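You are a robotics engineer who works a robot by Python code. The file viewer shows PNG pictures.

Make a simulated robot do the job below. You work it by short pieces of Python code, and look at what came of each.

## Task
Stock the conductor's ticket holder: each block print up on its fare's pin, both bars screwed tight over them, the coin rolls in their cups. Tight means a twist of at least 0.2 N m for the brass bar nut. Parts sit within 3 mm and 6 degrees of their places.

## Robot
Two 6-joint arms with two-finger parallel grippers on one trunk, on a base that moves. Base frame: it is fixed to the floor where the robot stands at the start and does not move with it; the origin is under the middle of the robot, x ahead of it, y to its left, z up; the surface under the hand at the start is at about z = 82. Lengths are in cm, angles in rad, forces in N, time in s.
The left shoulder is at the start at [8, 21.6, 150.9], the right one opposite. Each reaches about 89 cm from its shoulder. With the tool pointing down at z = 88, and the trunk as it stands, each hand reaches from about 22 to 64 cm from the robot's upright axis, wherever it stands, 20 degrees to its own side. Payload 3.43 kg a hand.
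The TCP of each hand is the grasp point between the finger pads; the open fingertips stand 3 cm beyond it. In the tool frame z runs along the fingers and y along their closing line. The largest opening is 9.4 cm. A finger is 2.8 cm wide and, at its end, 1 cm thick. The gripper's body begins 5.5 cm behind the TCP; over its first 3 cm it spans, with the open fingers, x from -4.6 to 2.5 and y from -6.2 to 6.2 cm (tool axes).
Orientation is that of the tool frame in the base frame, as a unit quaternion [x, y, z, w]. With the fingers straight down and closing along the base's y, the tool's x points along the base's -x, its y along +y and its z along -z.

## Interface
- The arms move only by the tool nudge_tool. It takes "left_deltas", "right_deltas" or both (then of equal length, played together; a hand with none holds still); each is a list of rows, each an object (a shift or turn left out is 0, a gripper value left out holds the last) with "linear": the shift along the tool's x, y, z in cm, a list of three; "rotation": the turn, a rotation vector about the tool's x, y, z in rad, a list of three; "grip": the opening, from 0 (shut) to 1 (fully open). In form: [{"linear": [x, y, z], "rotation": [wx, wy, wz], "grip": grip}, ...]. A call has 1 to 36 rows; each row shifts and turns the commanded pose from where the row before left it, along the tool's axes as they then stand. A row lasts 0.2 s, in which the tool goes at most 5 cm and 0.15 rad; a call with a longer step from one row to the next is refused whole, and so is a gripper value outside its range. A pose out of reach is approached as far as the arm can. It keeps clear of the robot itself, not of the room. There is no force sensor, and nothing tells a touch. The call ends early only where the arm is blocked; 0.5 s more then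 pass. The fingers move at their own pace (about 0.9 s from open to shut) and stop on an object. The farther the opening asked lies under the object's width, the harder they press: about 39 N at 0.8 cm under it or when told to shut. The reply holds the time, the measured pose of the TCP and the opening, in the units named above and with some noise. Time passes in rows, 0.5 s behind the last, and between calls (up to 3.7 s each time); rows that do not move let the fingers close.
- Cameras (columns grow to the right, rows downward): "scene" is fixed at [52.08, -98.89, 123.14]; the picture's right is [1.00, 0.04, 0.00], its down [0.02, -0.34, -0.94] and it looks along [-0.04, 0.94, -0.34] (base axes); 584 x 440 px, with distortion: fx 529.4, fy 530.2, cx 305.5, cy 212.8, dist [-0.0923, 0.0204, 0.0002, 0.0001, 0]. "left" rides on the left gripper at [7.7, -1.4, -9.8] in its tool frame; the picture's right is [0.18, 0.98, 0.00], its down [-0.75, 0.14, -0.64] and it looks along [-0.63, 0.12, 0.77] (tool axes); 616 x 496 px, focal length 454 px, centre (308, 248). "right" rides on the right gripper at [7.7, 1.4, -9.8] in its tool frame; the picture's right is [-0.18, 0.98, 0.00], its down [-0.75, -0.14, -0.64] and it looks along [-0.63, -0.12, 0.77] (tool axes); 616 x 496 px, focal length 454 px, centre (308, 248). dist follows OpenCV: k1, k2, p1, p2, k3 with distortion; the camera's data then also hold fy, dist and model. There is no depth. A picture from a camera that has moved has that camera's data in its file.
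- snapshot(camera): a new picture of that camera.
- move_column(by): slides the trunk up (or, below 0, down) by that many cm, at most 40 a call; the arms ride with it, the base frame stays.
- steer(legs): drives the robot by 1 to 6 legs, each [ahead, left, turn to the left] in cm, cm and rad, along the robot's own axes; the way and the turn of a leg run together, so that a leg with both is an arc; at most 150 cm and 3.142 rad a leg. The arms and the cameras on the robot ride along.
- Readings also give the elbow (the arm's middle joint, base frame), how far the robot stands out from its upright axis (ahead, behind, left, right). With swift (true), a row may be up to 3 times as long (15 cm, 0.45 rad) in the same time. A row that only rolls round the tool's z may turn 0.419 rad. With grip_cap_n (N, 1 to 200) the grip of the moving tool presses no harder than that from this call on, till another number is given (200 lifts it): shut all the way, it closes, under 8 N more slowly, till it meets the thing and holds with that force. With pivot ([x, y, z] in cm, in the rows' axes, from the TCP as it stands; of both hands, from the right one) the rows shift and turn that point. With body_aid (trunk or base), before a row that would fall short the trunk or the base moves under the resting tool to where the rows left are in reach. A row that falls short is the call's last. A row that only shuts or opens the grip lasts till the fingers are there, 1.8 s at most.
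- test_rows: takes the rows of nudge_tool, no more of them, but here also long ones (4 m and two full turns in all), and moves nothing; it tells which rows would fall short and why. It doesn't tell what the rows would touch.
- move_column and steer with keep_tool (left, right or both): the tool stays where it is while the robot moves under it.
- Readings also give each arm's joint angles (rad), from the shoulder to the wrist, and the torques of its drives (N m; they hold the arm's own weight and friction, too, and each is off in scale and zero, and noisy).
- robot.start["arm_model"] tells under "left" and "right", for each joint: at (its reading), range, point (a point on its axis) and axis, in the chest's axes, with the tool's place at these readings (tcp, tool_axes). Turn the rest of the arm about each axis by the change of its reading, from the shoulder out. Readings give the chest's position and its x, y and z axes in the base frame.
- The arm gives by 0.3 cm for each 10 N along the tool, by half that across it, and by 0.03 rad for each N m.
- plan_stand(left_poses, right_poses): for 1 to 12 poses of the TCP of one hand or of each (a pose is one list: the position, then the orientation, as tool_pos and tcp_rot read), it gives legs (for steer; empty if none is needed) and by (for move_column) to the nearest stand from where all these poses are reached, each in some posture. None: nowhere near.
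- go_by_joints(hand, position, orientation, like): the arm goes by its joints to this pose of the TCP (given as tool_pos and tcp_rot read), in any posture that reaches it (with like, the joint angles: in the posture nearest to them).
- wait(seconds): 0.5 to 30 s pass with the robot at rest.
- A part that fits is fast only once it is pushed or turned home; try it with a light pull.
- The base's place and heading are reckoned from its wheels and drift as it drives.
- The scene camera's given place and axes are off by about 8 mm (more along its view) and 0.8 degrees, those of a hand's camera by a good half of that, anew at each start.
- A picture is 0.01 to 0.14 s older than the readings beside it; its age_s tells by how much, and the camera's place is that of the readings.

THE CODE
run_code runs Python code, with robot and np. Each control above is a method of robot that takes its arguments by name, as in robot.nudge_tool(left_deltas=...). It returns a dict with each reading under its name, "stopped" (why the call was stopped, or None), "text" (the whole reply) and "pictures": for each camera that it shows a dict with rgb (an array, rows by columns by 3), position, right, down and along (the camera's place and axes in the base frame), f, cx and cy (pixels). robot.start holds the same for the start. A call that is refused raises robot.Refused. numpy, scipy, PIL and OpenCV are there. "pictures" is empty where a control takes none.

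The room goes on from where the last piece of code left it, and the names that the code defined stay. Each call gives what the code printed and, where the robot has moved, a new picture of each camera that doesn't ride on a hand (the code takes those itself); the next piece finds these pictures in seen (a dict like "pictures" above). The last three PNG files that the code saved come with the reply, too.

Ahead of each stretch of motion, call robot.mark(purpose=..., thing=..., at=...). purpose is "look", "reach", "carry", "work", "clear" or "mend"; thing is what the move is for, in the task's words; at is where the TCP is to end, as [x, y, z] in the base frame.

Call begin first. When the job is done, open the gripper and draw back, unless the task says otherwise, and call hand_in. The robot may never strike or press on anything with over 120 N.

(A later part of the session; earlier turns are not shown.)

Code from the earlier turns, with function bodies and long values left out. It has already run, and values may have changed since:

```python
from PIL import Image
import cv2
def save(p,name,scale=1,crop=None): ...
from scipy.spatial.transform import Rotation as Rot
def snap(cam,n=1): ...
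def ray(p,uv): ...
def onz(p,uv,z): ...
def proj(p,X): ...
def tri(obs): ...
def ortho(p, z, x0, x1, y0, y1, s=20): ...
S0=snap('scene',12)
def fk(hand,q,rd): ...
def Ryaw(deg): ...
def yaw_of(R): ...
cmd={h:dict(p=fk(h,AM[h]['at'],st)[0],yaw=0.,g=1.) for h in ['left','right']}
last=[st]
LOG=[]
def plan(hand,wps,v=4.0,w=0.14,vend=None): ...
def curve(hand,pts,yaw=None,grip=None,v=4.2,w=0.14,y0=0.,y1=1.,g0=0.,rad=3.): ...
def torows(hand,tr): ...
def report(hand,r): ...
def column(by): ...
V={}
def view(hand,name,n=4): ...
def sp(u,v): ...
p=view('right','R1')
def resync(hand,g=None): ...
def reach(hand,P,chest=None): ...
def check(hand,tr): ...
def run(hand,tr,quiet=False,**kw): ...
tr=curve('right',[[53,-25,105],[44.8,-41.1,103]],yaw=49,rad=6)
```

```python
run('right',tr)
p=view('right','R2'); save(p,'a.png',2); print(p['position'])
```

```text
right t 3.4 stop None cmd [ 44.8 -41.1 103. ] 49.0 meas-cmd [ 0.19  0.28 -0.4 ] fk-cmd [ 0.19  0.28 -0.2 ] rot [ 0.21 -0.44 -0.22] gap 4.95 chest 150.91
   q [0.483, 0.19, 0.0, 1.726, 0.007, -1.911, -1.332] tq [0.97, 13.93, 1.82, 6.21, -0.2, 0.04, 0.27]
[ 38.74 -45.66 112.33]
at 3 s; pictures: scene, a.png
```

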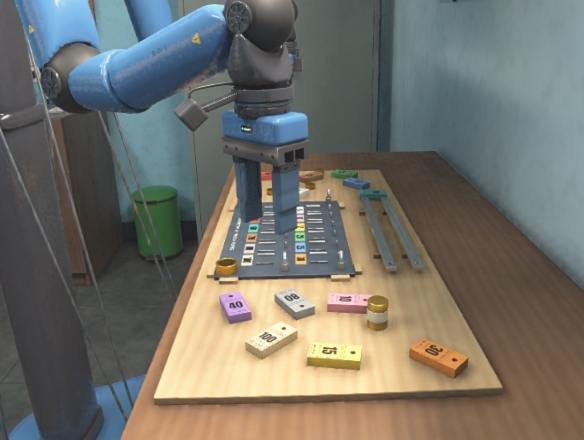

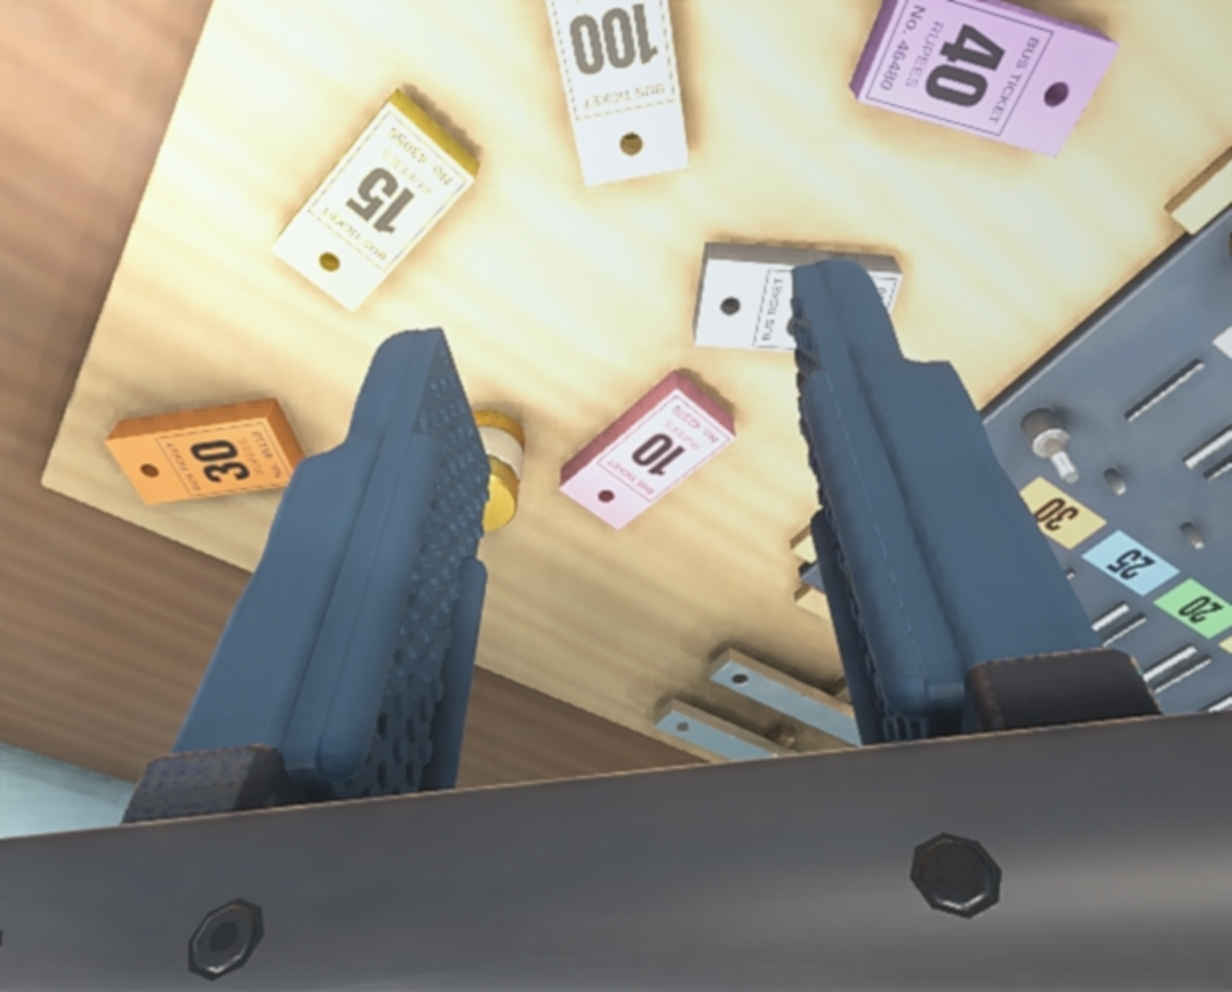

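```python
column(-8)
p=view('right','R3'); save(p,'a.png',2); print(p['position'])
p=view('left','L1'); save(p,'b.png',2); print(p['position'])
print(last[0]['text'])
```

```text
left t 4.9 stop None cmd [40.7  40.09 96.82] 0.0 meas-cmd [ 0.08  0.04 -0.16] fk-cmd [ 0.06 -0.09  0.02] rot [ 0.01  0.01 -0.  ] gap 9.39 chest 142.95
   q [0.515, 0.099, 0.0, 1.908, 0.0, -2.007, -0.515] tq [0.14, 10.03, 0.22, 5.68, -0.03, 0.14, -0.01]
right t 4.9 stop None cmd [ 44.8 -41.1  95. ] 49.0 meas-cmd [ 0.23  0.23 -0.27] fk-cmd [ 0.17  0.14 -0.17] rot [ 0.07 -0.23 -0.52] gap 4.95 chest 142.95
   q [0.483, 0.19, 0.0, 1.726, 0.003, -1.913, -1.328] tq [1.69, 13.39, 1.7, 6.17, -0.19, 0.0, 0.16]
[ 38.74 -45.68 104.28]
[ 33.11  38.84 106.62]
t: 4.9
left_tool_pos: [40.78, 40.13, 96.66]
left_tcp_rot: [-0.001, 1.0, 0.0, 0.0]
left_finger_gap: 9.39
left_joint angles: [0.515, 0.099, 0.0, 1.908, 0.0, -2.007, -0.515]
left_joint torques: [0.14, 10.03, 0.22, 5.68, -0.03, 0.14, -0.01]
left_elbow: [14.32, 25.02, 107.3]
right_tool_pos: [45.03, -40.87, 94.73]
right_tcp_rot: [-0.411, 0.912, 0.001, 0.003]
right_finger_gap: 4.95
right_joint angles: [0.483, 0.19, 0.0, 1.726, 0.003, -1.913, -1.328]
right_joint torques: [1.69, 13.39, 1.7, 6.17, -0.19, 0.0, 0.16]
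right_elbow: [17.31, -26.31, 107.94]
trunk travel left (down, up): [-76.0, 8.0]
robot x, y, heading: [-0.28, -0.19, -0.0]
stands out: [50.2, 33.2, 46.3, 48.0]
chest position: [0.07, -0.09, 142.95]
chest axes: [[1.0, 0.0, -0.0003], [0.0, 1.0, 0.0], [0.0003, 0.0, 1.0]]
at 5 s; pictures: scene, a.png, b.png
```

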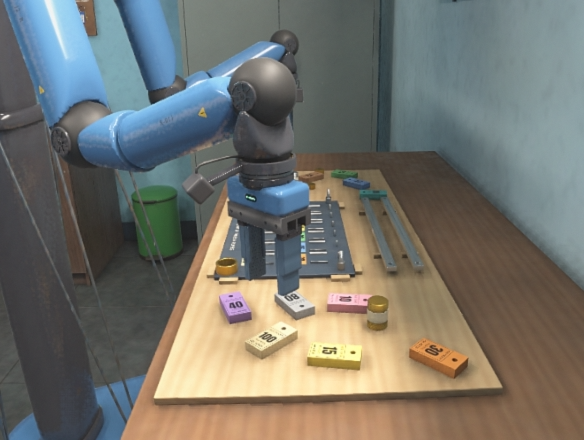

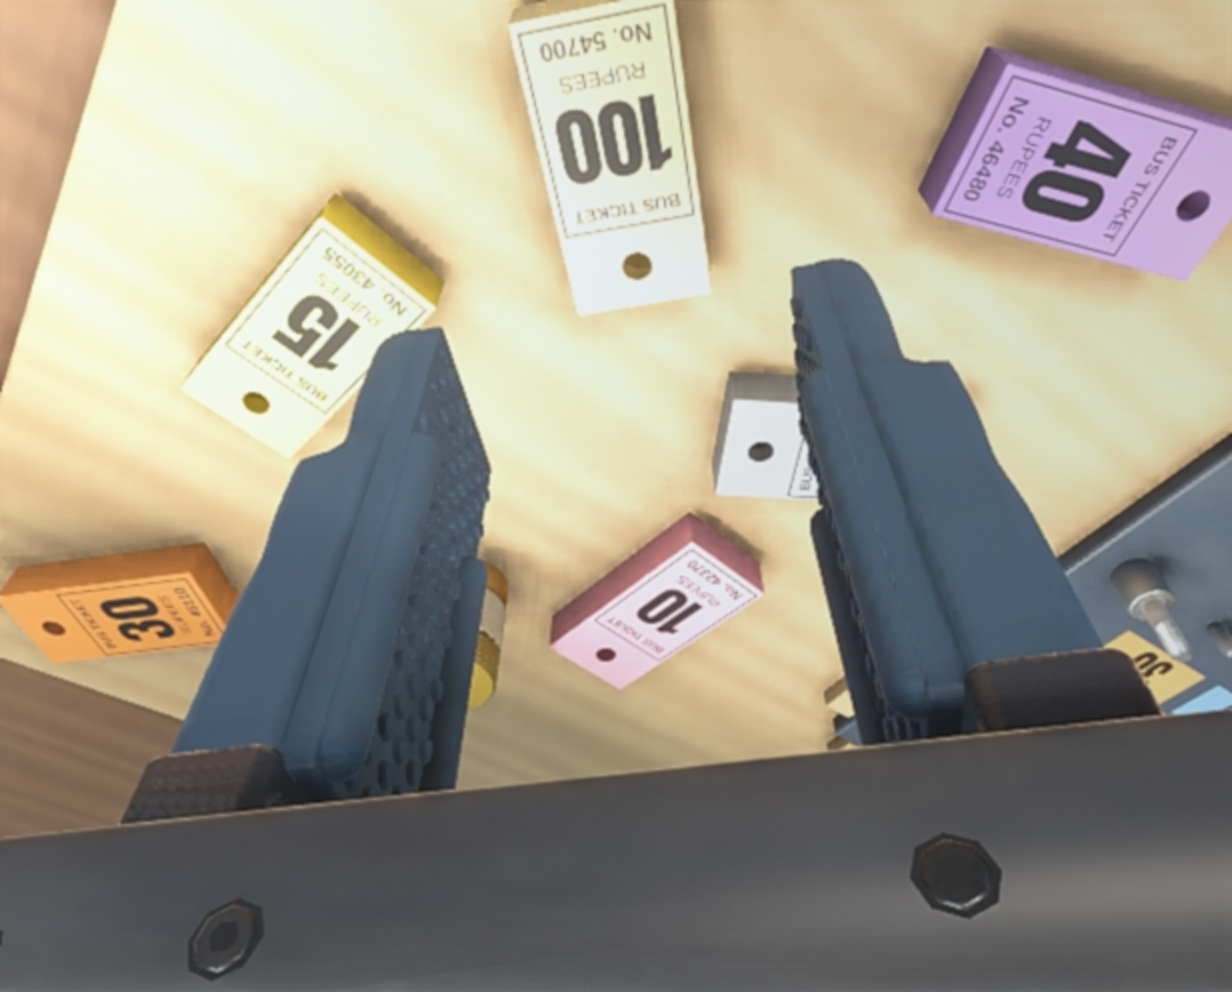

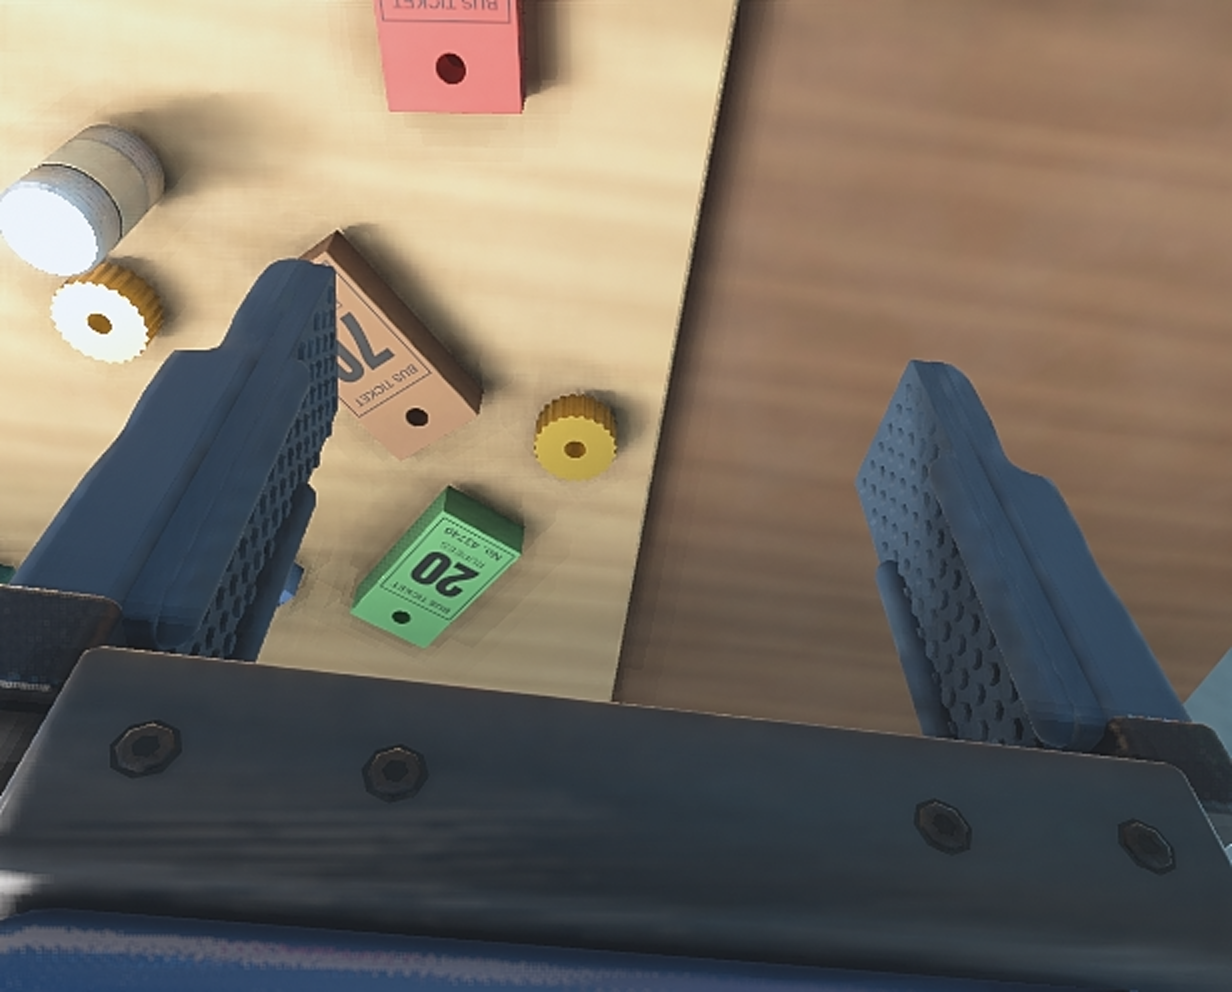

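```python
from scipy.optimize import least_squares
from scipy import ndimage as ndi
def h2(u,v): return np.array([(u+.5)/2-.5,(v+.5)/2-.5])
def blob(p,uv,r,frac=0.5,dbg=None):
    K=8; n=int(np.ceil(r*1.7))+1; u0,v0=np.round(uv).astype(int)
    gx,gy=np.meshgrid(u0-n+np.arange(2*n*K+1)/K,v0-n+np.arange(2*n*K+1)/K)
    a=cv2.remap(p['rgb'].astype(np.float32),gx.astype(np.float32),gy.astype(np.float32),cv2.INTER_CUBIC,borderMode=cv2.BORDER_REPLICATE)
    d=np.hypot(gx-uv[0],gy-uv[1]); bg=np.median(a[(d>r*1.3)&(d<r*1.7)],axis=0)
    e=np.linalg.norm(a-bg,axis=2); th=frac*np.percentile(e[d<r*.6],40)
    m=(e>th)&(d<r*1.65); lab,nn=ndi.label(m); k=np.bincount(lab[(d<r*.7)&m]).argmax(); m=ndi.binary_fill_holes(lab==k)
    c=max(cv2.findContours(m.astype(np.uint8),cv2.RETR_EXTERNAL,cv2.CHAIN_APPROX_NONE)[0],key=len)
    (x,y),(w,h),an=cv2.fitEllipse(c)
    if dbg is not None:
        b=np.clip(a,0,255).astype(np.uint8).copy(); cv2.ellipse(b,((x,y),(w,h),an),(0,255,0),1); dbg.append(cv2.resize(b,(160,160)))
    return np.array([u0-n+x/K,v0-n+y/K]),(w/K,h/K)
def sheet(ims,name,cols=8):
    while len(ims)%cols: ims=ims+[np.zeros_like(ims[0])]
    Image.fromarray(np.vstack([np.hstack(ims[i:i+cols]) for i in range(0,len(ims),cols)])).save(name)
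OBS={}  # (view,landmark)->(uv,sigma)
dbg=[]
for vn,lst in {'R0':[('barA_r',288,132,11),('barB_r',344,241,10),('barB_l',1215,22,11)],
 'R1':[('barA_r',533,208,11),('barB_r',542,315,9),('h10',186,42,11)],
 'R2':[('h100',631,144,12),('h15',330,262,11),('h30',149,471,9),('h10',606,496,8),('h80',731,306,10),('h40',1056,95,13),('barA_r',739,679,8),('barB_r',682,727,7)],
 'R3':[('h100',637,266,15),('h15',256,402,13),('h30',54,628,10),('h10',605,655,9),('h80',761,451,12),('h40',1192,205,17)],
 'L0':[('h70',452,293,10),('h20',434,480,8),('h60',57,468,9),('n1',199,209,10),('n2',582,323,9)],
 'L1':[('h70',416,417,11),('h20',401,617,9),('h50',450,68,15),('n1',99,323,12),('n2',574,449,10)]}.items():
    for nm,u,v,r in lst:
        uv,wh=blob(V[vn],h2(u,v),r/2,dbg=dbg); OBS[vn,nm]=(uv,0.8 if 'bar' in nm else 0.25); print(vn,nm,uv-h2(u,v),np.round(wh,1))
sheet(dbg,'a.png')
save(V['R3'],'b.png',6,(170,140,290,260)); save(V['R0'],'c.png',6,(100,150,220,270))
```

```text
R0 barA_r [-0.09  0.54] [ 8.9 11.1]
R0 barB_r [-0.58 -0.34] [7.8 8.2]
R0 barB_l [0.81 0.65] [ 9.6 11.5]
R1 barA_r [-0.38 -0.07] [ 9.4 10.3]
R1 barB_r [-0.24 -0.48] [7.3 8.1]
R1 h10 [ 0.02 -0.13] [ 8.1 11.3]
R2 h100 [-0.08 -0.25] [10.9 11. ]
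R2 h15 [-0.5  -0.23] [ 8.5 10.6]
R2 h30 [ 0.09 -0.44] [5.7 9.3]
R2 h10 [-0.17 -0.16] [5.8 7.8]
R2 h80 [-0.5  -0.17] [8.4 9.7]
R2 h40 [-0.11 -0.57] [ 9.9 13.7]
R2 barA_r [ 0.06 -0.32] [4.3 7.7]
R2 barB_r [ 0.2 -0.3] [4.4 5.9]
R3 h100 [-0.1  -0.16] [13.1 14.2]
R3 h15 [-0.2   0.15] [ 9.6 13.6]
R3 h30 [-0.33 -0.02] [ 5.9 11.7]
R3 h10 [ 0.2  -0.29] [6.3 9.4]
R3 h80 [-0.28  0.11] [ 9.4 12.5]
R3 h40 [0.34 0.28] [11.9 18.4]
L0 h70 [ 0.23 -0.12] [7.9 9.2]
L0 h20 [-0.1 -0.1] [5.8 7.6]
L0 h60 [-0.5  -0.18] [5.2 8.8]
L0 n1 [-0.25  0.27] [ 7.5 10.1]
L0 n2 [-0.28  0.  ] [7.6 8.3]
L1 h70 [ 0.26 -0.08] [ 8.7 11.3]
L1 h20 [-0.09 -0.03] [6.1 9.1]
L1 h50 [0.21 0.13] [14.1 16.1]
L1 n1 [0.11 0.09] [ 8.8 13.1]
L1 n2 [0.29 0.09] [ 8.2 10.4]
at 5 s; pictures: a.png, b.png, c.png
```

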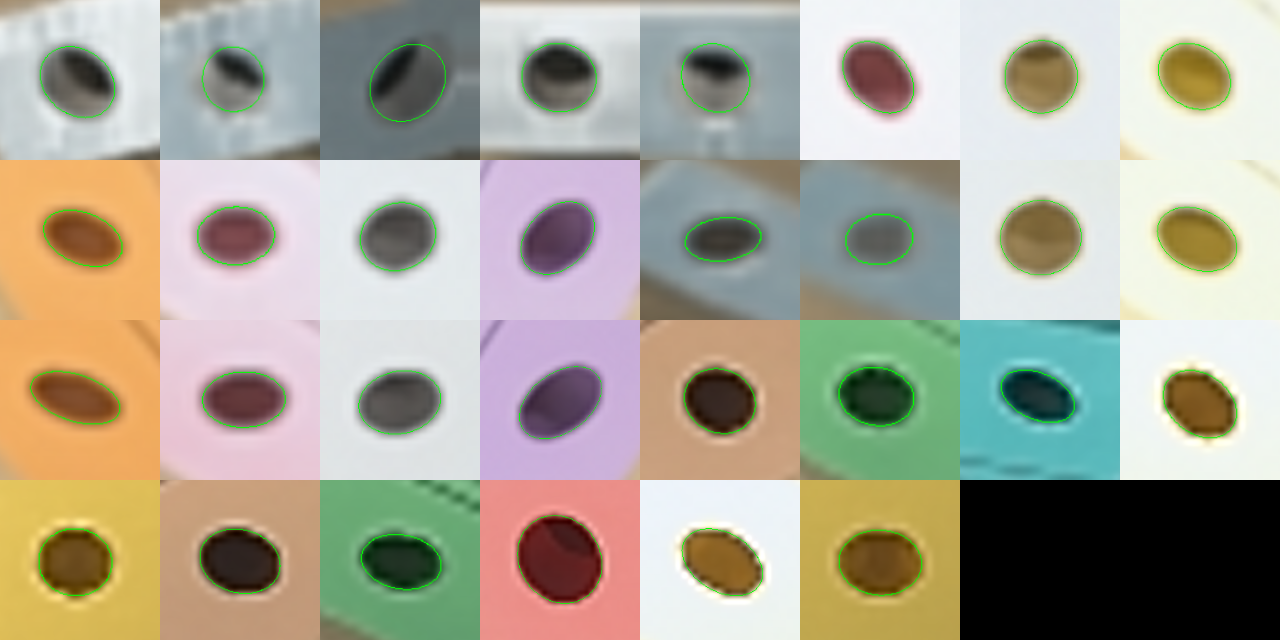

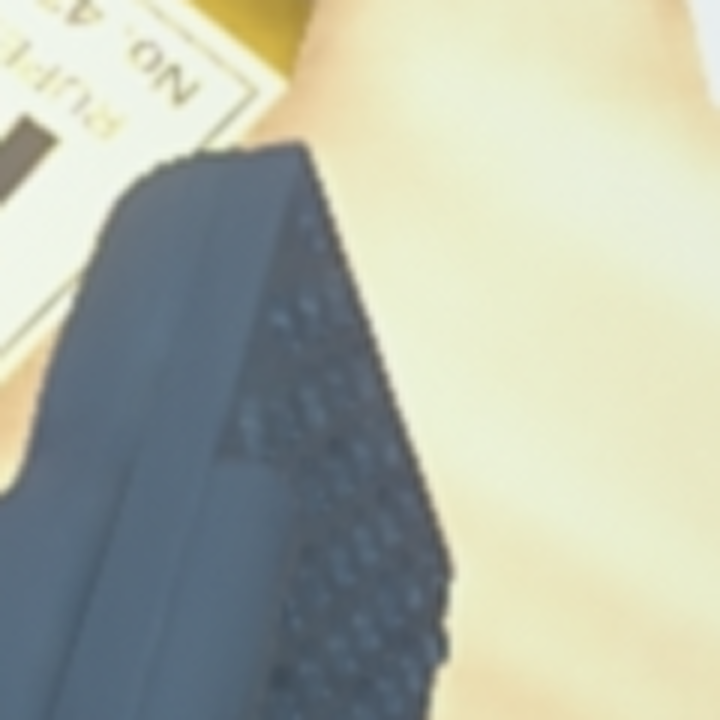

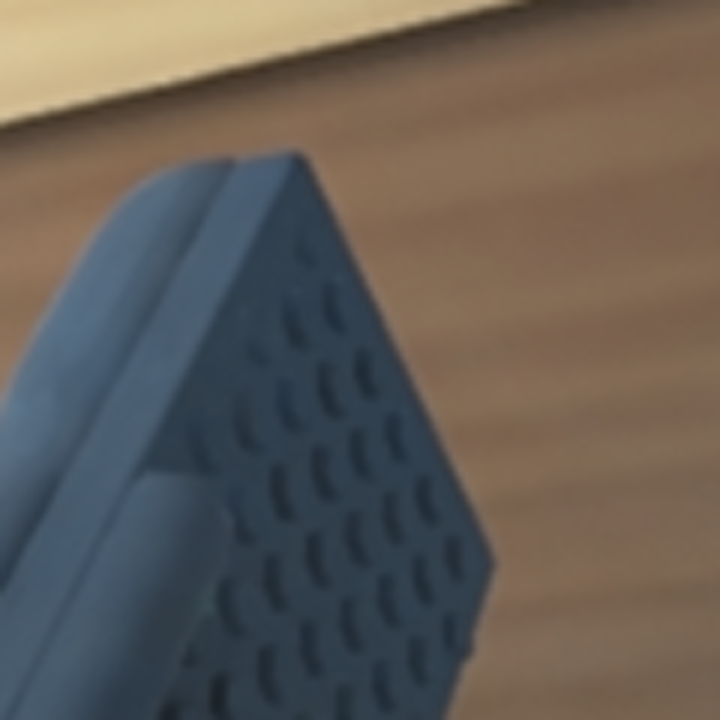

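```python
def nominal(hand):
    s=1 if hand=='right' else -1
    t=np.array([7.7,1.42*s,-9.8]); rt=np.array([-0.1825*s,0.9832,0]); al=np.array([-0.6308,-0.1171*s,0.7670]); al/=np.linalg.norm(al); rt/=np.linalg.norm(rt)
    return t,np.stack([rt,np.cross(al,rt),al],1)
def camR(p):
    u,_,vt=np.linalg.svd(np.stack([p['right'],p['down'],p['along']],1)); return u@vt
def toolmeas(p):
    h=p['hand']; rd=p['rd']; t,Rn=nominal(h)
    R1=camR(p)@Rn.T; R2=Rot.from_quat(rd[h+'_tcp_rot']).as_matrix(); pf,R3=fk(h,rd[h+'_joint angles'],rd)
    R=Rot.from_matrix([R1,R2,R3]).mean(weights=[1,1,1]).as_matrix()
    p1=p['position']-R@t; p2=np.array(rd[h+'_tool_pos'])
    return (p1+p2+pf)/3,R,(p1,p2,pf,R1,R2,R3)
for k,p in V.items():
    P,R,(p1,p2,pf,R1,R2,R3)=toolmeas(p); print(k,P,p1-P,p2-P,pf-P,[Rot.from_matrix(x@R.T).as_rotvec()*57.3 for x in (R1,R2,R3)])
FING=[('right',9.4,+1,-1,(149.75,174.6),.5),('right',9.4,-1,-1,(182.4,243.9),.7),('right',4.95,+1,-1,(220.1,163.3),.5),('right',4.95,-1,-1,(245.4,234.9),.9),
 ('right',9.4,1,1,h2(952,241),.7),('right',9.4,-1,1,h2(944,403),2),('right',4.95,1,1,h2(792,268),.7),
 ('left',9.39,1,-1,h2(334,267),.7),('left',9.39,-1,-1,h2(338,427),2.5),('left',9.39,1,1,h2(915,360),.7),('left',9.39,-1,1,h2(856,485),.7)]
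CAL={'right':np.zeros(7),'left':np.zeros(7),'scene':np.zeros(7),'fing':np.array([1.35,0.1])}
POSE={}; LM={}; PAR={'ztop':85.0}
def mount(h,c=None):
    c=CAL[h] if c is None else c; t,Rn=nominal(h); return t+c[:3],Rn@Rot.from_rotvec(c[3:6]).as_matrix(),453.9*(1+c[6])
def mkcam(p,P,R,c=None):
    t,Rm,f=mount(p['hand'],c); C=R@Rm
    return dict(rgb=p['rgb'],position=P+R@t,right=C[:,0],down=C[:,1],along=C[:,2],f=f,cx=307.5,cy=247.5,P=P,R=R,hand=p['hand'])
def scam(c=None,p=None):
    c=CAL['scene'] if c is None else c; q=dict(S0 if p is None else p); C=camR(S0)@Rot.from_rotvec(c[3:6]).as_matrix()
    q.update(position=S0['position']+c[:3],right=C[:,0],down=C[:,1],along=C[:,2]); return q
def cam(vn):
    if vn=='S0': return scam()
    p=V[vn]; P,R,_=toolmeas(p); d=POSE.get(vn,np.zeros(6))
    return mkcam(p,P+d[:3],Rot.from_rotvec(d[3:]).as_matrix()@R)
for nm,uv in [('h40',(273,468)),('h80',(486,497)),('h10',(676,479)),('h100',(431,566)),('h15',(639,637)),('h30',(944,659)),('barA_r',(753,371)),('barB_r',(833,369))]: OBS['S0',nm]=(np.array(sp(*uv)),0.5)
OBS['S0','h70']=(np.array([225+735/8-.44,160+105/8-.44]),0.7); OBS['S0','h60']=(np.array([225+1113/8-.44,160+258/8-.44]),0.7); OBS['S0','barB_l']=(np.array([225+1280/8-.44,160+308/8-.44]),1.)
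OBS['S0','n2']=(np.array([225+757/8-.44,160+72/8-.44]),1.);OBS['S0','h50']=(np.array([225+431/8-.44,160+107/8-.44]),.7)
OBS['S0','bc_fl']=(np.array([225+1237/8-.44,160+76/8-.44]),.7);OBS['L0','bc_fl']=(h2(607,604),.7)
OBS['S0','bc_fr']=(np.array(sp(1088,742)),.7);OBS['R2','bc_fr']=(h2(42,486),.7)
ZG=lambda nm: 'ztop' if nm[0]=='h' and nm[1].isdigit() else None   # landmarks sharing one height
EXTRA=[]
def BA(verbose=True):
    vs=sorted({v for v,l in OBS if v!='S0'}); ls=sorted({l for v,l in OBS})
    for l in ls:
        if l not in LM:
            o=[(cam(v),OBS[v,k][0]) for v,k in OBS if k==l]; LM[l]=tri(o)[0] if len(o)>1 else onz(o[0][0],o[0][1],PAR.get(ZG(l),84.5))
    pk=sorted(PAR); TM={v:toolmeas(V[v])[:2] for v in vs}
    x0=np.r_[CAL['right'],CAL['left'],CAL['scene'],CAL['fing'],[PAR[k] for k in pk],np.ravel([POSE.get(v,np.zeros(6)) for v in vs]),np.ravel([LM[l] for l in ls])]
    byv={v:[l for vv,l in OBS if vv==v] for v in vs+['S0']}; li={l:i for i,l in enumerate(ls)}
    UV={v:np.array([OBS[v,l][0] for l in byv[v]]) for v in byv}; SG={v:np.array([OBS[v,l][1] for l in byv[v]])[:,None] for v in byv}
    def un(x):
        i=23+len(pk); return {'right':x[:7],'left':x[7:14],'scene':x[14:21],'fing':x[21:23]},dict(zip(pk,x[23:i])),x[i:i+6*len(vs)].reshape(-1,6),x[i+6*len(vs):].reshape(-1,3)
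    def res(x,rep=False):
        c,par,D,X=un(x); r=[]
        for v,d in list(zip(vs,D))+[('S0',None)]:
            q=scam(c['scene']) if v=='S0' else mkcam(V[v],TM[v][0]+d[:3],Rot.from_rotvec(d[3:]).as_matrix()@TM[v][1],c[V[v]['hand']])
            e=proj(q,X[[li[l] for l in byv[v]]]).reshape(-1,2)-UV[v]; r.append((e/SG[v]).ravel())
            if d is not None: r.append(d/([.07]*3+[.0015]*3))
            if rep: print(v,len(e),'rms',np.sqrt((e**2).mean()).round(2),'pose',None if d is None else (d[:3],d[3:]*57.3),[(l,ee.round(1).tolist()) for l,ee,s in zip(byv[v],e,SG[v]) if np.abs(ee/s).max()>2.5])
        for h,g,sx,sy,uv,s in FING:
            q=mkcam(dict(hand=h,rgb=None),np.zeros(3),np.eye(3),c[h]); e=proj(q,[sx*c['fing'][0],sy*(g/2+c['fing'][1]),3.0])-uv; r.append(e/s)
            if rep and np.abs(e/s).max()>2: print('finger',h,g,sx,sy,e)
        for h in ['right','left']: r.append(c[h]/([.6]*3+[.01]*3+[.005]))
        r.append(c['scene']/([1.2]*3+[.016]*3+[.001])); r.append((c['fing']-[1.35,.1])/[.15,.15])
        r.append(np.array([(X[li[l],2]-par[ZG(l)])/.02 for l in ls if ZG(l)]))
        r.append((X.ravel()-x0[-X.size:])/20)
        Xd=dict(zip(ls,X))
        for fn in EXTRA: r.append(np.ravel(fn(Xd,par)))
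        return np.concatenate(r)
    s=least_squares(res,x0,loss='soft_l1',f_scale=2.,x_scale='jac',max_nfev=40)
    c,par,D,X=un(s.x); CAL.update(c); PAR.update(par); POSE.update(zip(vs,D)); LM.update(zip(ls,X))
    sd=np.sqrt(np.diag(np.linalg.pinv(s.jac.T@s.jac))); 
    if verbose: res(s.x,True)
    for i,h in enumerate(['right','left','scene']): print(h,c[h][:3],c[h][3:6]*57.3,round(c[h][6],4),'+-',sd[7*i:7*i+3],sd[7*i+3:7*i+6]*57.3)
    print(c['fing'],{k:round(v,3) for k,v in par.items()},'cost',round(s.cost,1),len(s.fun)-len(s.x))
BA(); 
for k in LM: print(k,LM[k])
```

```text
L0 [ 40.77  40.1  104.71] [ 0.1   0.04 -0.03] [-0.01 -0.01 -0.05] [-0.08 -0.03  0.08] [array([ 0.06, -0.  , -0.04]), array([-0.03,  0.  ,  0.08]), array([-0.03,  0.  , -0.04])]
R0 [ 60.59  -6.83 111.14] [ 0.03  0.15 -0.18] [ 0.08 -0.06  0.1 ] [-0.11 -0.09  0.08] [array([ 0.01, -0.07, -0.1 ]), array([ 0.01, -0.04,  0.05]), array([-0.03,  0.11,  0.05])]
R1 [ 55.81 -17.2  108.78] [-0.06  0.06 -0.07] [ 0.09 -0.04 -0.03] [-0.03 -0.02  0.1 ] [array([-0.02,  0.06, -0.08]), array([ 0.02, -0.06,  0.05]), array([0.01, 0.  , 0.03])]
R2 [ 44.98 -40.81 102.66] [-0.03  0.03 -0.08] [ 0.01 -0.01 -0.06] [ 0.01 -0.01  0.14] [array([ 0.06,  0.06, -0.09]), array([-0.06,  0.03, -0.01]), array([ 0.  , -0.09,  0.1 ])]
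R3 [ 44.98 -40.88  94.7 ] [-0.03  0.06 -0.17] [0.05 0.01 0.03] [-0.02 -0.07  0.14] [array([ 0.09, -0.  , -0.05]), array([ 0.05, -0.02,  0.05]), array([-0.13,  0.02,  0.  ])]
L1 [40.78 40.13 96.77] [0.03 0.14 0.05] [-0.   -0.   -0.11] [-0.02 -0.14  0.06] [array([-0.02, -0.06,  0.03]), array([0.01, 0.03, 0.04]), array([ 0.01,  0.03, -0.07])]
L0 6 rms 0.05 pose (array([-0.01,  0.  ,  0.02]), array([-0.  , -0.01,  0.01])) []
L1 5 rms 0.02 pose (array([-0.  , -0.01, -0.01]), array([-0.  ,  0.01, -0.01])) []
R0 3 rms 0.06 pose (array([ 0.01, -0.01,  0.01]), array([-0.01, -0.  ,  0.  ])) []
R1 3 rms 0.14 pose (array([0.03, 0.02, 0.01]), array([ 0.01, -0.02,  0.  ])) []
R2 9 rms 0.12 pose (array([-0.03, -0.03, -0.03]), array([ 0.01,  0.06, -0.04])) []
R3 6 rms 0.04 pose (array([ 0.  ,  0.04, -0.  ]), array([-0.03, -0.03,  0.04])) []
S0 15 rms 0.23 pose None []
finger left 9.39 -1 -1 [-0.43 -7.97]
right [-0.09 -0.22  0.79] [-0.13  0.03 -0.06] 0.0028 +- [0.08 0.05 0.1 ] [0.21 0.19 0.1 ]
left [ 0.81 -0.21 -0.4 ] [-0.27 -0.11  0.29] -0.0027 +- [0.1  0.12 0.11] [0.32 0.4  0.16]
scene [ 0.06 -0.65 -0.56] [ 0.06 -0.14  0.92] 0.0 +- [0.22 0.22 0.24] [0.11 0.14 0.18]
[1.39 0.13] {'ztop': np.float64(84.504)} cost 11.9 125
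barA_r [ 62.26 -20.12  84.66]
barB_l [64.66 13.83 84.67]
barB_r [ 66.77 -19.69  84.6 ]
bc_fl [66.12 44.22 82.95]
bc_fr [ 72.17 -49.51  83.  ]
h10 [ 57.35 -31.84  84.51]
h100 [ 46.14 -39.6   84.5 ]
h15 [ 55.04 -44.86  84.5 ]
h20 [58.05 35.2  84.5 ]
h30 [ 67.11 -46.32  84.5 ]
h40 [ 37.59 -30.98  84.5 ]
h50 [38.84 35.81 84.5 ]
h60 [60.23 19.26 84.5 ]
h70 [48.94 35.42 84.5 ]
h80 [ 48.25 -33.68  84.5 ]
n1 [47.37 26.51 84.38]
n2 [49.46 40.33 84.3 ]
at 5 s; pictures: none, as the robot has not moved
```

```python
FING=[f for f in FING if not(f[0]=='left' and f[2]==-1 and f[3]==-1)]
def rz(deg): return Rot.from_euler('z',deg,degrees=True).as_matrix()
def patch(q,X,th,a0,a1,b0,b1,s=40,R=None):
    # rows: along heading (up = +a), columns: right = -b
    a=a1-(np.arange(int(round((a1-a0)*s)))+.5)/s; b=b1-(np.arange(int(round((b1-b0)*s)))+.5)/s
    B,A=np.meshgrid(b,a); W=np.stack([A.ravel(),B.ravel(),0*A.ravel()],1)@(rz(th) if R is None else R).T+X
    uv=proj(q,W).astype(np.float32).reshape(*A.shape,2)
    return cv2.remap(q['rgb'],uv[...,0],uv[...,1],cv2.INTER_CUBIC)
def gridon(im,a1,b1,s,step=1.):
    im=im.copy(); H,W=im.shape[:2]
    for k in np.arange(-40,41)*step:
        y=int(round((a1-k)*s-.5)); x=int(round((b1-k)*s-.5)); col=(255,0,0) if k==0 else (0,120,255)
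        if 0<=y<H: im[y,::4]=col
        if 0<=x<W: im[::4,x]=col
    return im
ims=[gridon(patch(cam(v),LM[h],th,-6,2,-2.5,2.5,70),2,2.5,70) for v,h,th in [('R3','h100',49),('R3','h40',111),('R2','h15',-5),('R2','h10',-3),('R2','h30',-39),('R2','h80',-55),('L0','h70',35),('L0','h20',-25)]]
sheet(ims,'a.png',4)
```

```text
at 5 s; pictures: a.png
```

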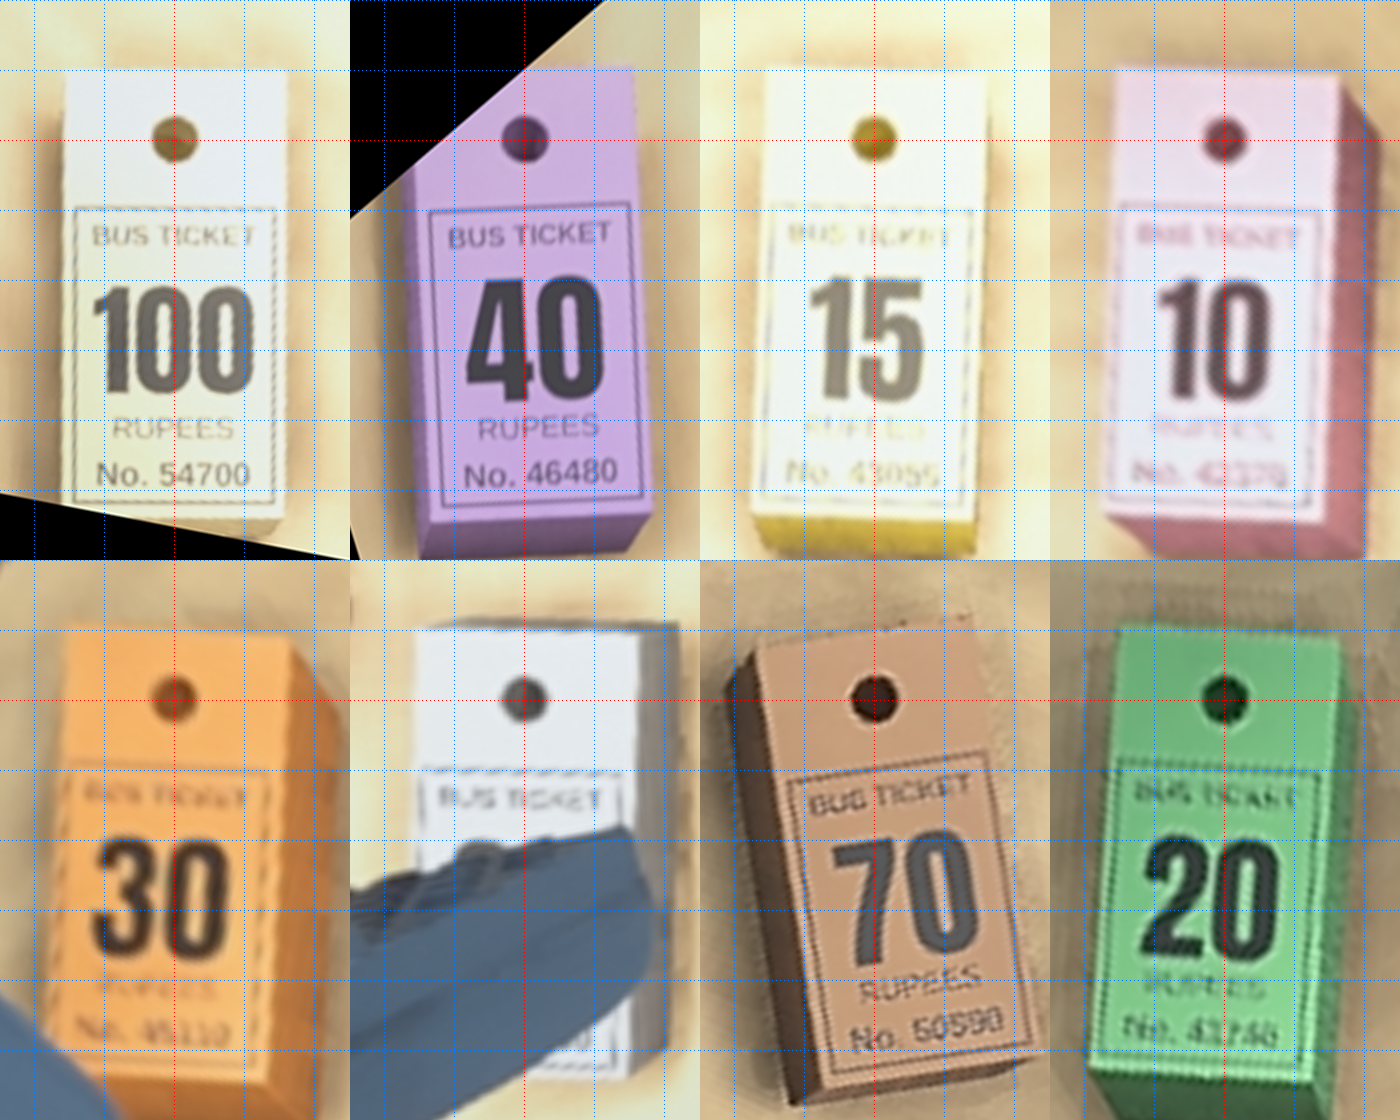

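```python
def samp(q,W,img=None):
    uv=proj(q,W).reshape(-1,2); g=(q['rgb'].astype(np.float32).mean(2) if img is None else img)
    return ndi.map_coordinates(g,[uv[:,1],uv[:,0]],order=1,mode='nearest'),uv
def heading(q,H,th0,span=12):
    g=np.log(q['rgb'].astype(np.float32).mean(2)+10)
    a=np.linspace(-5.1,-1.05,40); b=np.linspace(-1.35,1.35,25); pts=[];nn=[]
    for s in (1,-1): pts+=[[x,1.43*s,0] for x in a]; nn+=[[0,1,0]]*len(a)
    for x in (-0.97,-5.18): pts+=[[x,y,0] for y in b]; nn+=[[1,0,0]]*len(b)
    pts=np.array(pts);nn=np.array(nn)*.09; ths=np.arange(th0-span,th0+span,.1); sc=[]
    for t in ths:
        R=rz(t); c,l,r=[samp(q,(pts+k*nn)@R.T+H,g)[0] for k in (0,1,-1)]
        sc.append(np.clip(np.minimum(l,r)-c,0,.15).mean())
    sc=ndi.gaussian_filter1d(np.array(sc),3); return ths[sc.argmax()],sc.max()
BL={}
for v,h,th in [('R3','h100',49),('R3','h40',111),('R2','h15',-5),('R2','h10',-3),('R2','h30',-39),('R2','h80',-55),('L0','h70',35),('L0','h20',-25)]:
    t,s=heading(cam(v),LM[h],th); BL[h[1:]]=(LM[h].copy(),t); print(h,round(t,1),round(s,3))
save(V['R2'],'a.png',8,(490,160,616,365))
q=cam('R2'); sc=scam()
print('stud tip',tri([(q,h2(1068,474)),(sc,(200+592/7-.43,180+505/7-.43))]))
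print('label30',tri([(q,h2(1072,548)),(sc,(200+746/7-.43,180+590/7-.43))]),tri([(q,h2(1038,478)),(sc,(200+666/7-.43,180+590/7-.43))]))
save(gridon(ortho(sc,83.5,28,60,-25,20,30),60,20,30,5),'b.png')
```

```text
h100 48.8 0.126
h40 113.9 0.143
h15 -7.1 0.044
h10 -5.8 0.027
h30 -42.9 0.032
h80 -57.2 0.017
h70 44.1 0.135
h20 -29.1 0.106
stud tip (array([ 44.86, -21.42,  87.32]), [array([-0.1,  0.2]), array([-0.1,  0.1])])
label30 (array([ 48.37, -11.52,  80.87]), [array([ 1.4, -6.1]), array([ 2.3, -2.1])]) (array([ 46.42, -18.92,  84.02]), [array([ 0.3, -0.9]), array([ 0.3, -0.3])])
at 5 s; pictures: a.png, b.png
```

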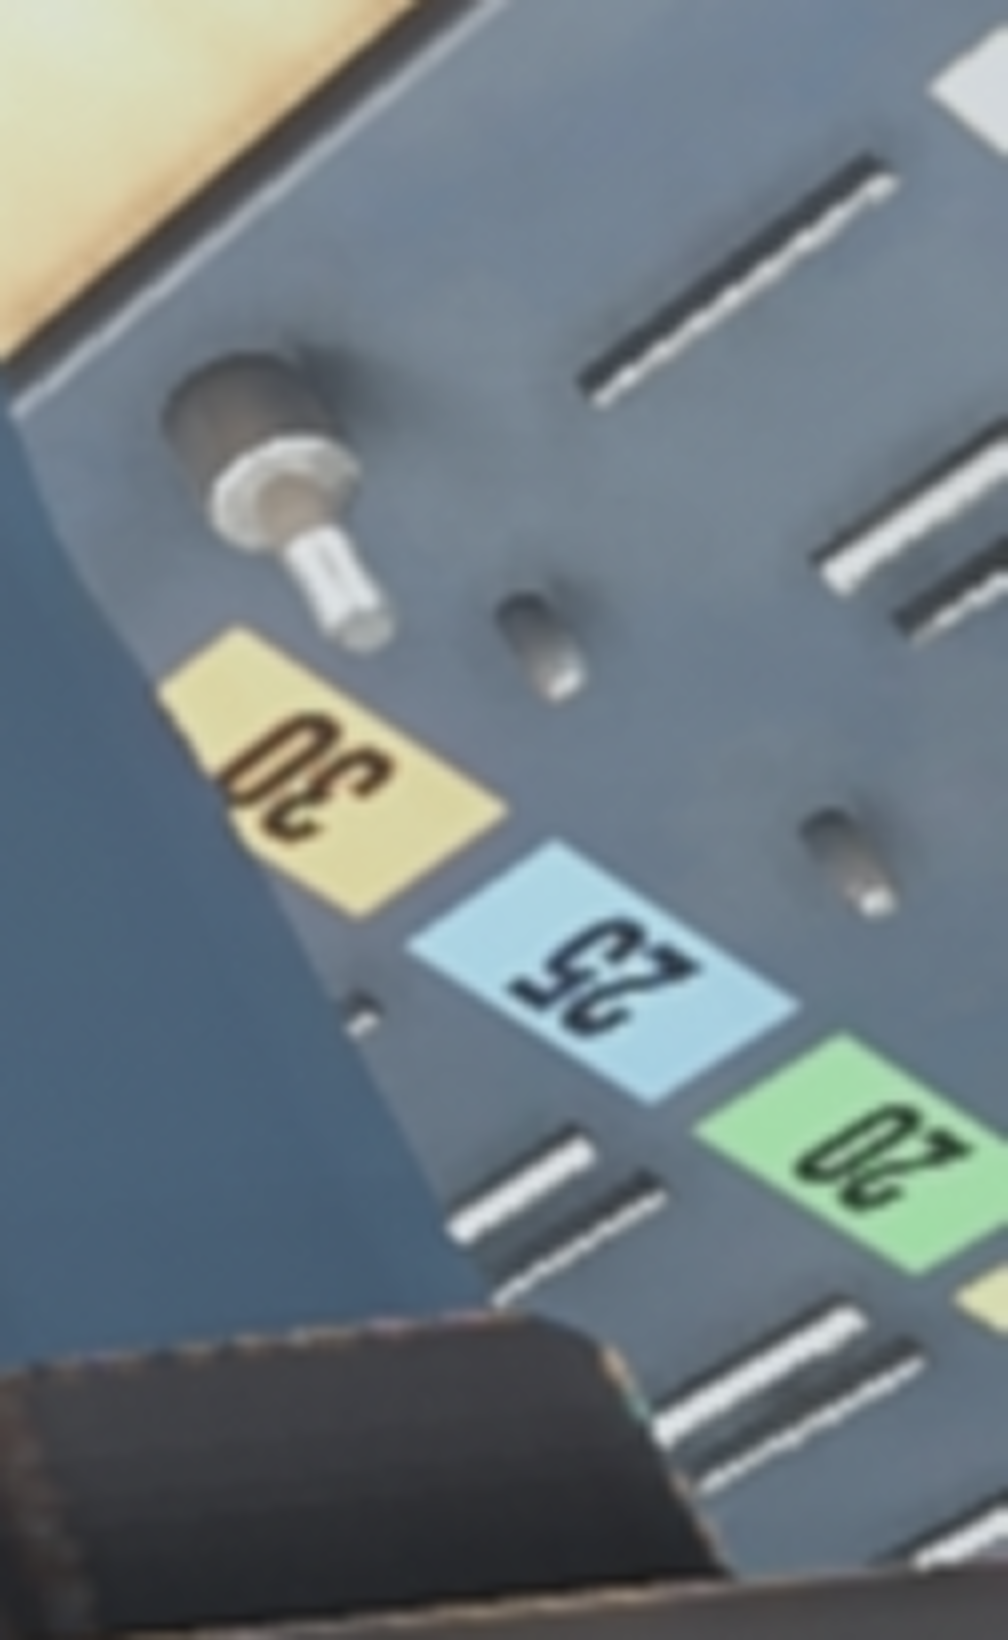

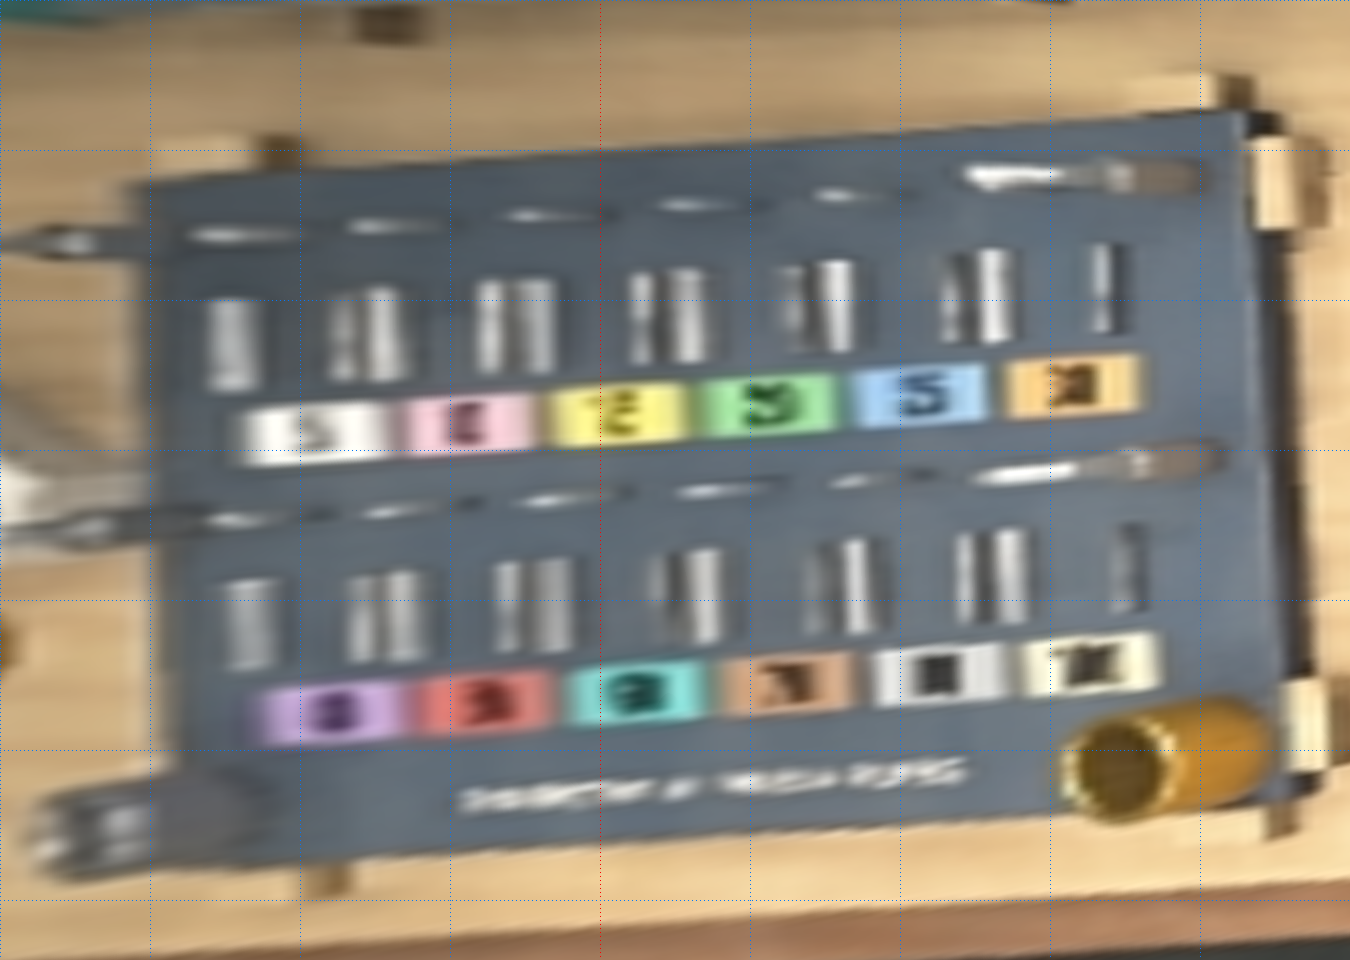

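```python
def meas(hand,r=None):
    r=last[0] if r is None else r
    pf,Rf=fk(hand,r[hand+'_joint angles'],r); Rq=Rot.from_quat(r[hand+'_tcp_rot']).as_matrix()
    return 0.65*np.array(r[hand+'_tool_pos'])+0.35*(pf-[0,0,.1]),Rot.from_matrix([Rf,Rq]).mean().as_matrix()
def sync(hand,vn=None):
    if vn: q=cam(vn); P,R=q['P'],q['R']
    else: P,R=meas(hand)
    y=yaw_of(R); y+=360*round((cmd[hand]['yaw']-y)/360)
    cmd[hand]=dict(p=P.copy(),yaw=y,g=cmd[hand]['g'],tilt=Rot.from_matrix(R@Ryaw(y).T).as_rotvec())
def torows(hand,tr):
    c=cmd[hand]; tl=c.get('tilt',np.zeros(3)); p=c['p']; R=Rot.from_rotvec(tl).as_matrix()@Ryaw(c['yaw']); rows=[]; n=min(len(tr),4)
    for k,(P,Y,G) in enumerate(tr):
        R2=Rot.from_rotvec(tl*max(0,1-(k+1)/n)).as_matrix()@Ryaw(Y)
        w=Rot.from_matrix(R.T@R2).as_rotvec(); l=R.T@(P-p); w[np.abs(w)<1e-9]=0; l[np.abs(l)<1e-9]=0
        rows.append(dict(linear=l.tolist(),rotation=w.tolist(),grip=float(G))); p,R=P,R2
    return rows
def report(hand,r):
    P,R=meas(hand,r); c=cmd[hand]
    print(hand,'t',r['t'],'stop',r['stopped'],'cmd',c['p'],round(c['yaw'],2),'err',P-c['p'],'rot',Rot.from_matrix(R@Ryaw(c['yaw']).T).as_rotvec()*57.3,'gap',r[hand+'_finger_gap'],'chest',r['chest position'][2])
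    print('   q',r[hand+'_joint angles'],'tq',r[hand+'_joint torques'])
def dirv(th): return np.array([np.cos(np.radians(th)),np.sin(np.radians(th)),0.])
BACK=2.6; ZGRASP=86.7
def gpos(nm): H,t=BL[nm]; P=H-BACK*dirv(t); P[2]=ZGRASP; return P,t
sync('right','R3'); print(cmd['right'])
P,t=gpos('100'); print(P,t)
robot.mark(purpose='reach',thing='ticket block 100',at=P.tolist())
run('right',curve('right',[P+[0,0,3],P],yaw=t,y1=.6))
p=view('right','R4'); save(p,'a.png',2)
q=cam('R4'); uv,wh=blob(p,proj(q,LM['h100']),9); print(uv,proj(q,LM['h100']),onz(q,uv,84.5),q['P'])
```

```text
{'p': array([ 44.99, -40.84,  94.69]), 'yaw': np.float64(48.51561142708143), 'g': 0.53, 'tilt': array([ 0., -0., -0.])}
[ 44.43 -41.55  86.7 ] 48.80000000000017
right t 6.3 stop None cmd [ 44.43 -41.55  86.7 ] 48.8 err [-0.09 -0.05  0.09] rot [-0.15  0.    0.34] gap 4.95 chest 142.95
   q [0.503, 0.161, 0.0, 1.515, -0.002, -1.674, -1.36] tq [2.63, 12.74, 1.93, 7.06, -0.15, -0.06, 0.03]
[328.28 269.27] [326.31 267.98] [ 46.14 -39.51  84.5 ] [ 44.31 -41.61  86.79]
at 6 s; pictures: scene, a.png
```

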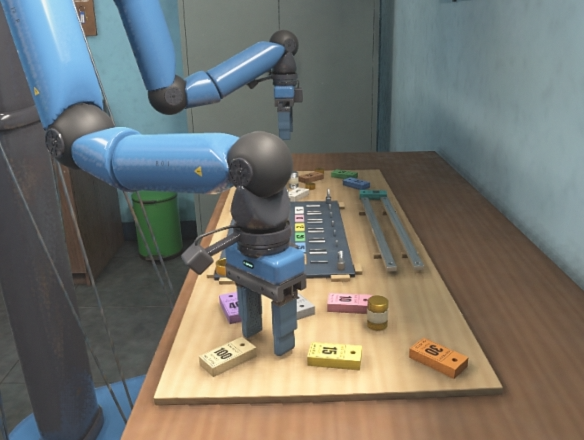

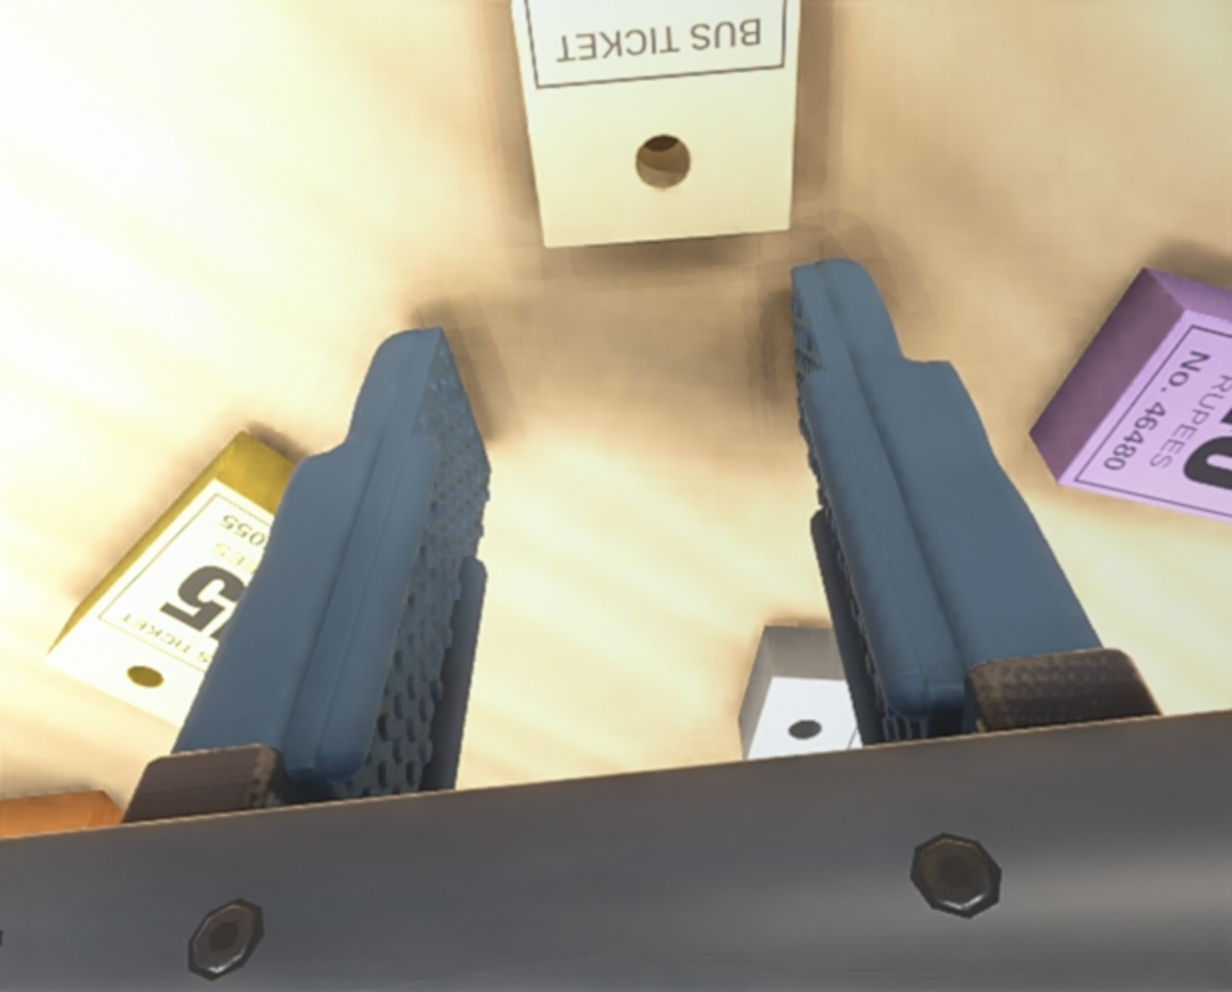

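```python
uv,wh=blob(p,h2(663,161),14); H=onz(q,uv,84.5); print(H,wh)
S1=snap('scene',8); sc=scam(p=S1)
A=onz(q,h2(537,87),84.5);B=onz(q,h2(783,65),84.5); t=np.degrees(np.arctan2(*(B-A)[1::-1]))-90; print('heading from frame line',t,np.linalg.norm(B-A))
print(heading(q,H,t,8),heading(sc,H,t,8))
for nm,g in [('h15',(145,677)),('h80',(805,729))]:
    uv,wh=blob(p,h2(*g),7); print(nm,onz(q,uv,84.5),LM[nm])
d=np.abs(S1['rgb'].astype(int)-S0['rgb']).max(2); save(np.hstack([S1['rgb'][150:410,150:510],np.repeat(np.clip(d*3,0,255).astype(np.uint8)[150:410,150:510,None],3,2)]),'a.png',2)
sheet([gridon(patch(c,H,t,-6,2,-2.5,2.5,70),2,2.5,70) for c in (q,sc)],'b.png',2)
```

```text
[ 41.25 -43.58  84.5 ] (26.469295501708984, 27.394588470458984)
heading from frame line 43.526349160622175 2.8791644917671277
(np.float64(44.026349160622296), np.float32(0.06946277)) (np.float64(51.4263491606224), np.float32(0.0037847892))
h15 [ 55.16 -44.93  84.5 ] [ 55.04 -44.86  84.5 ]
h80 [ 48.3  -33.69  84.5 ] [ 48.25 -33.68  84.5 ]
at 6 s; pictures: a.png, b.png
```

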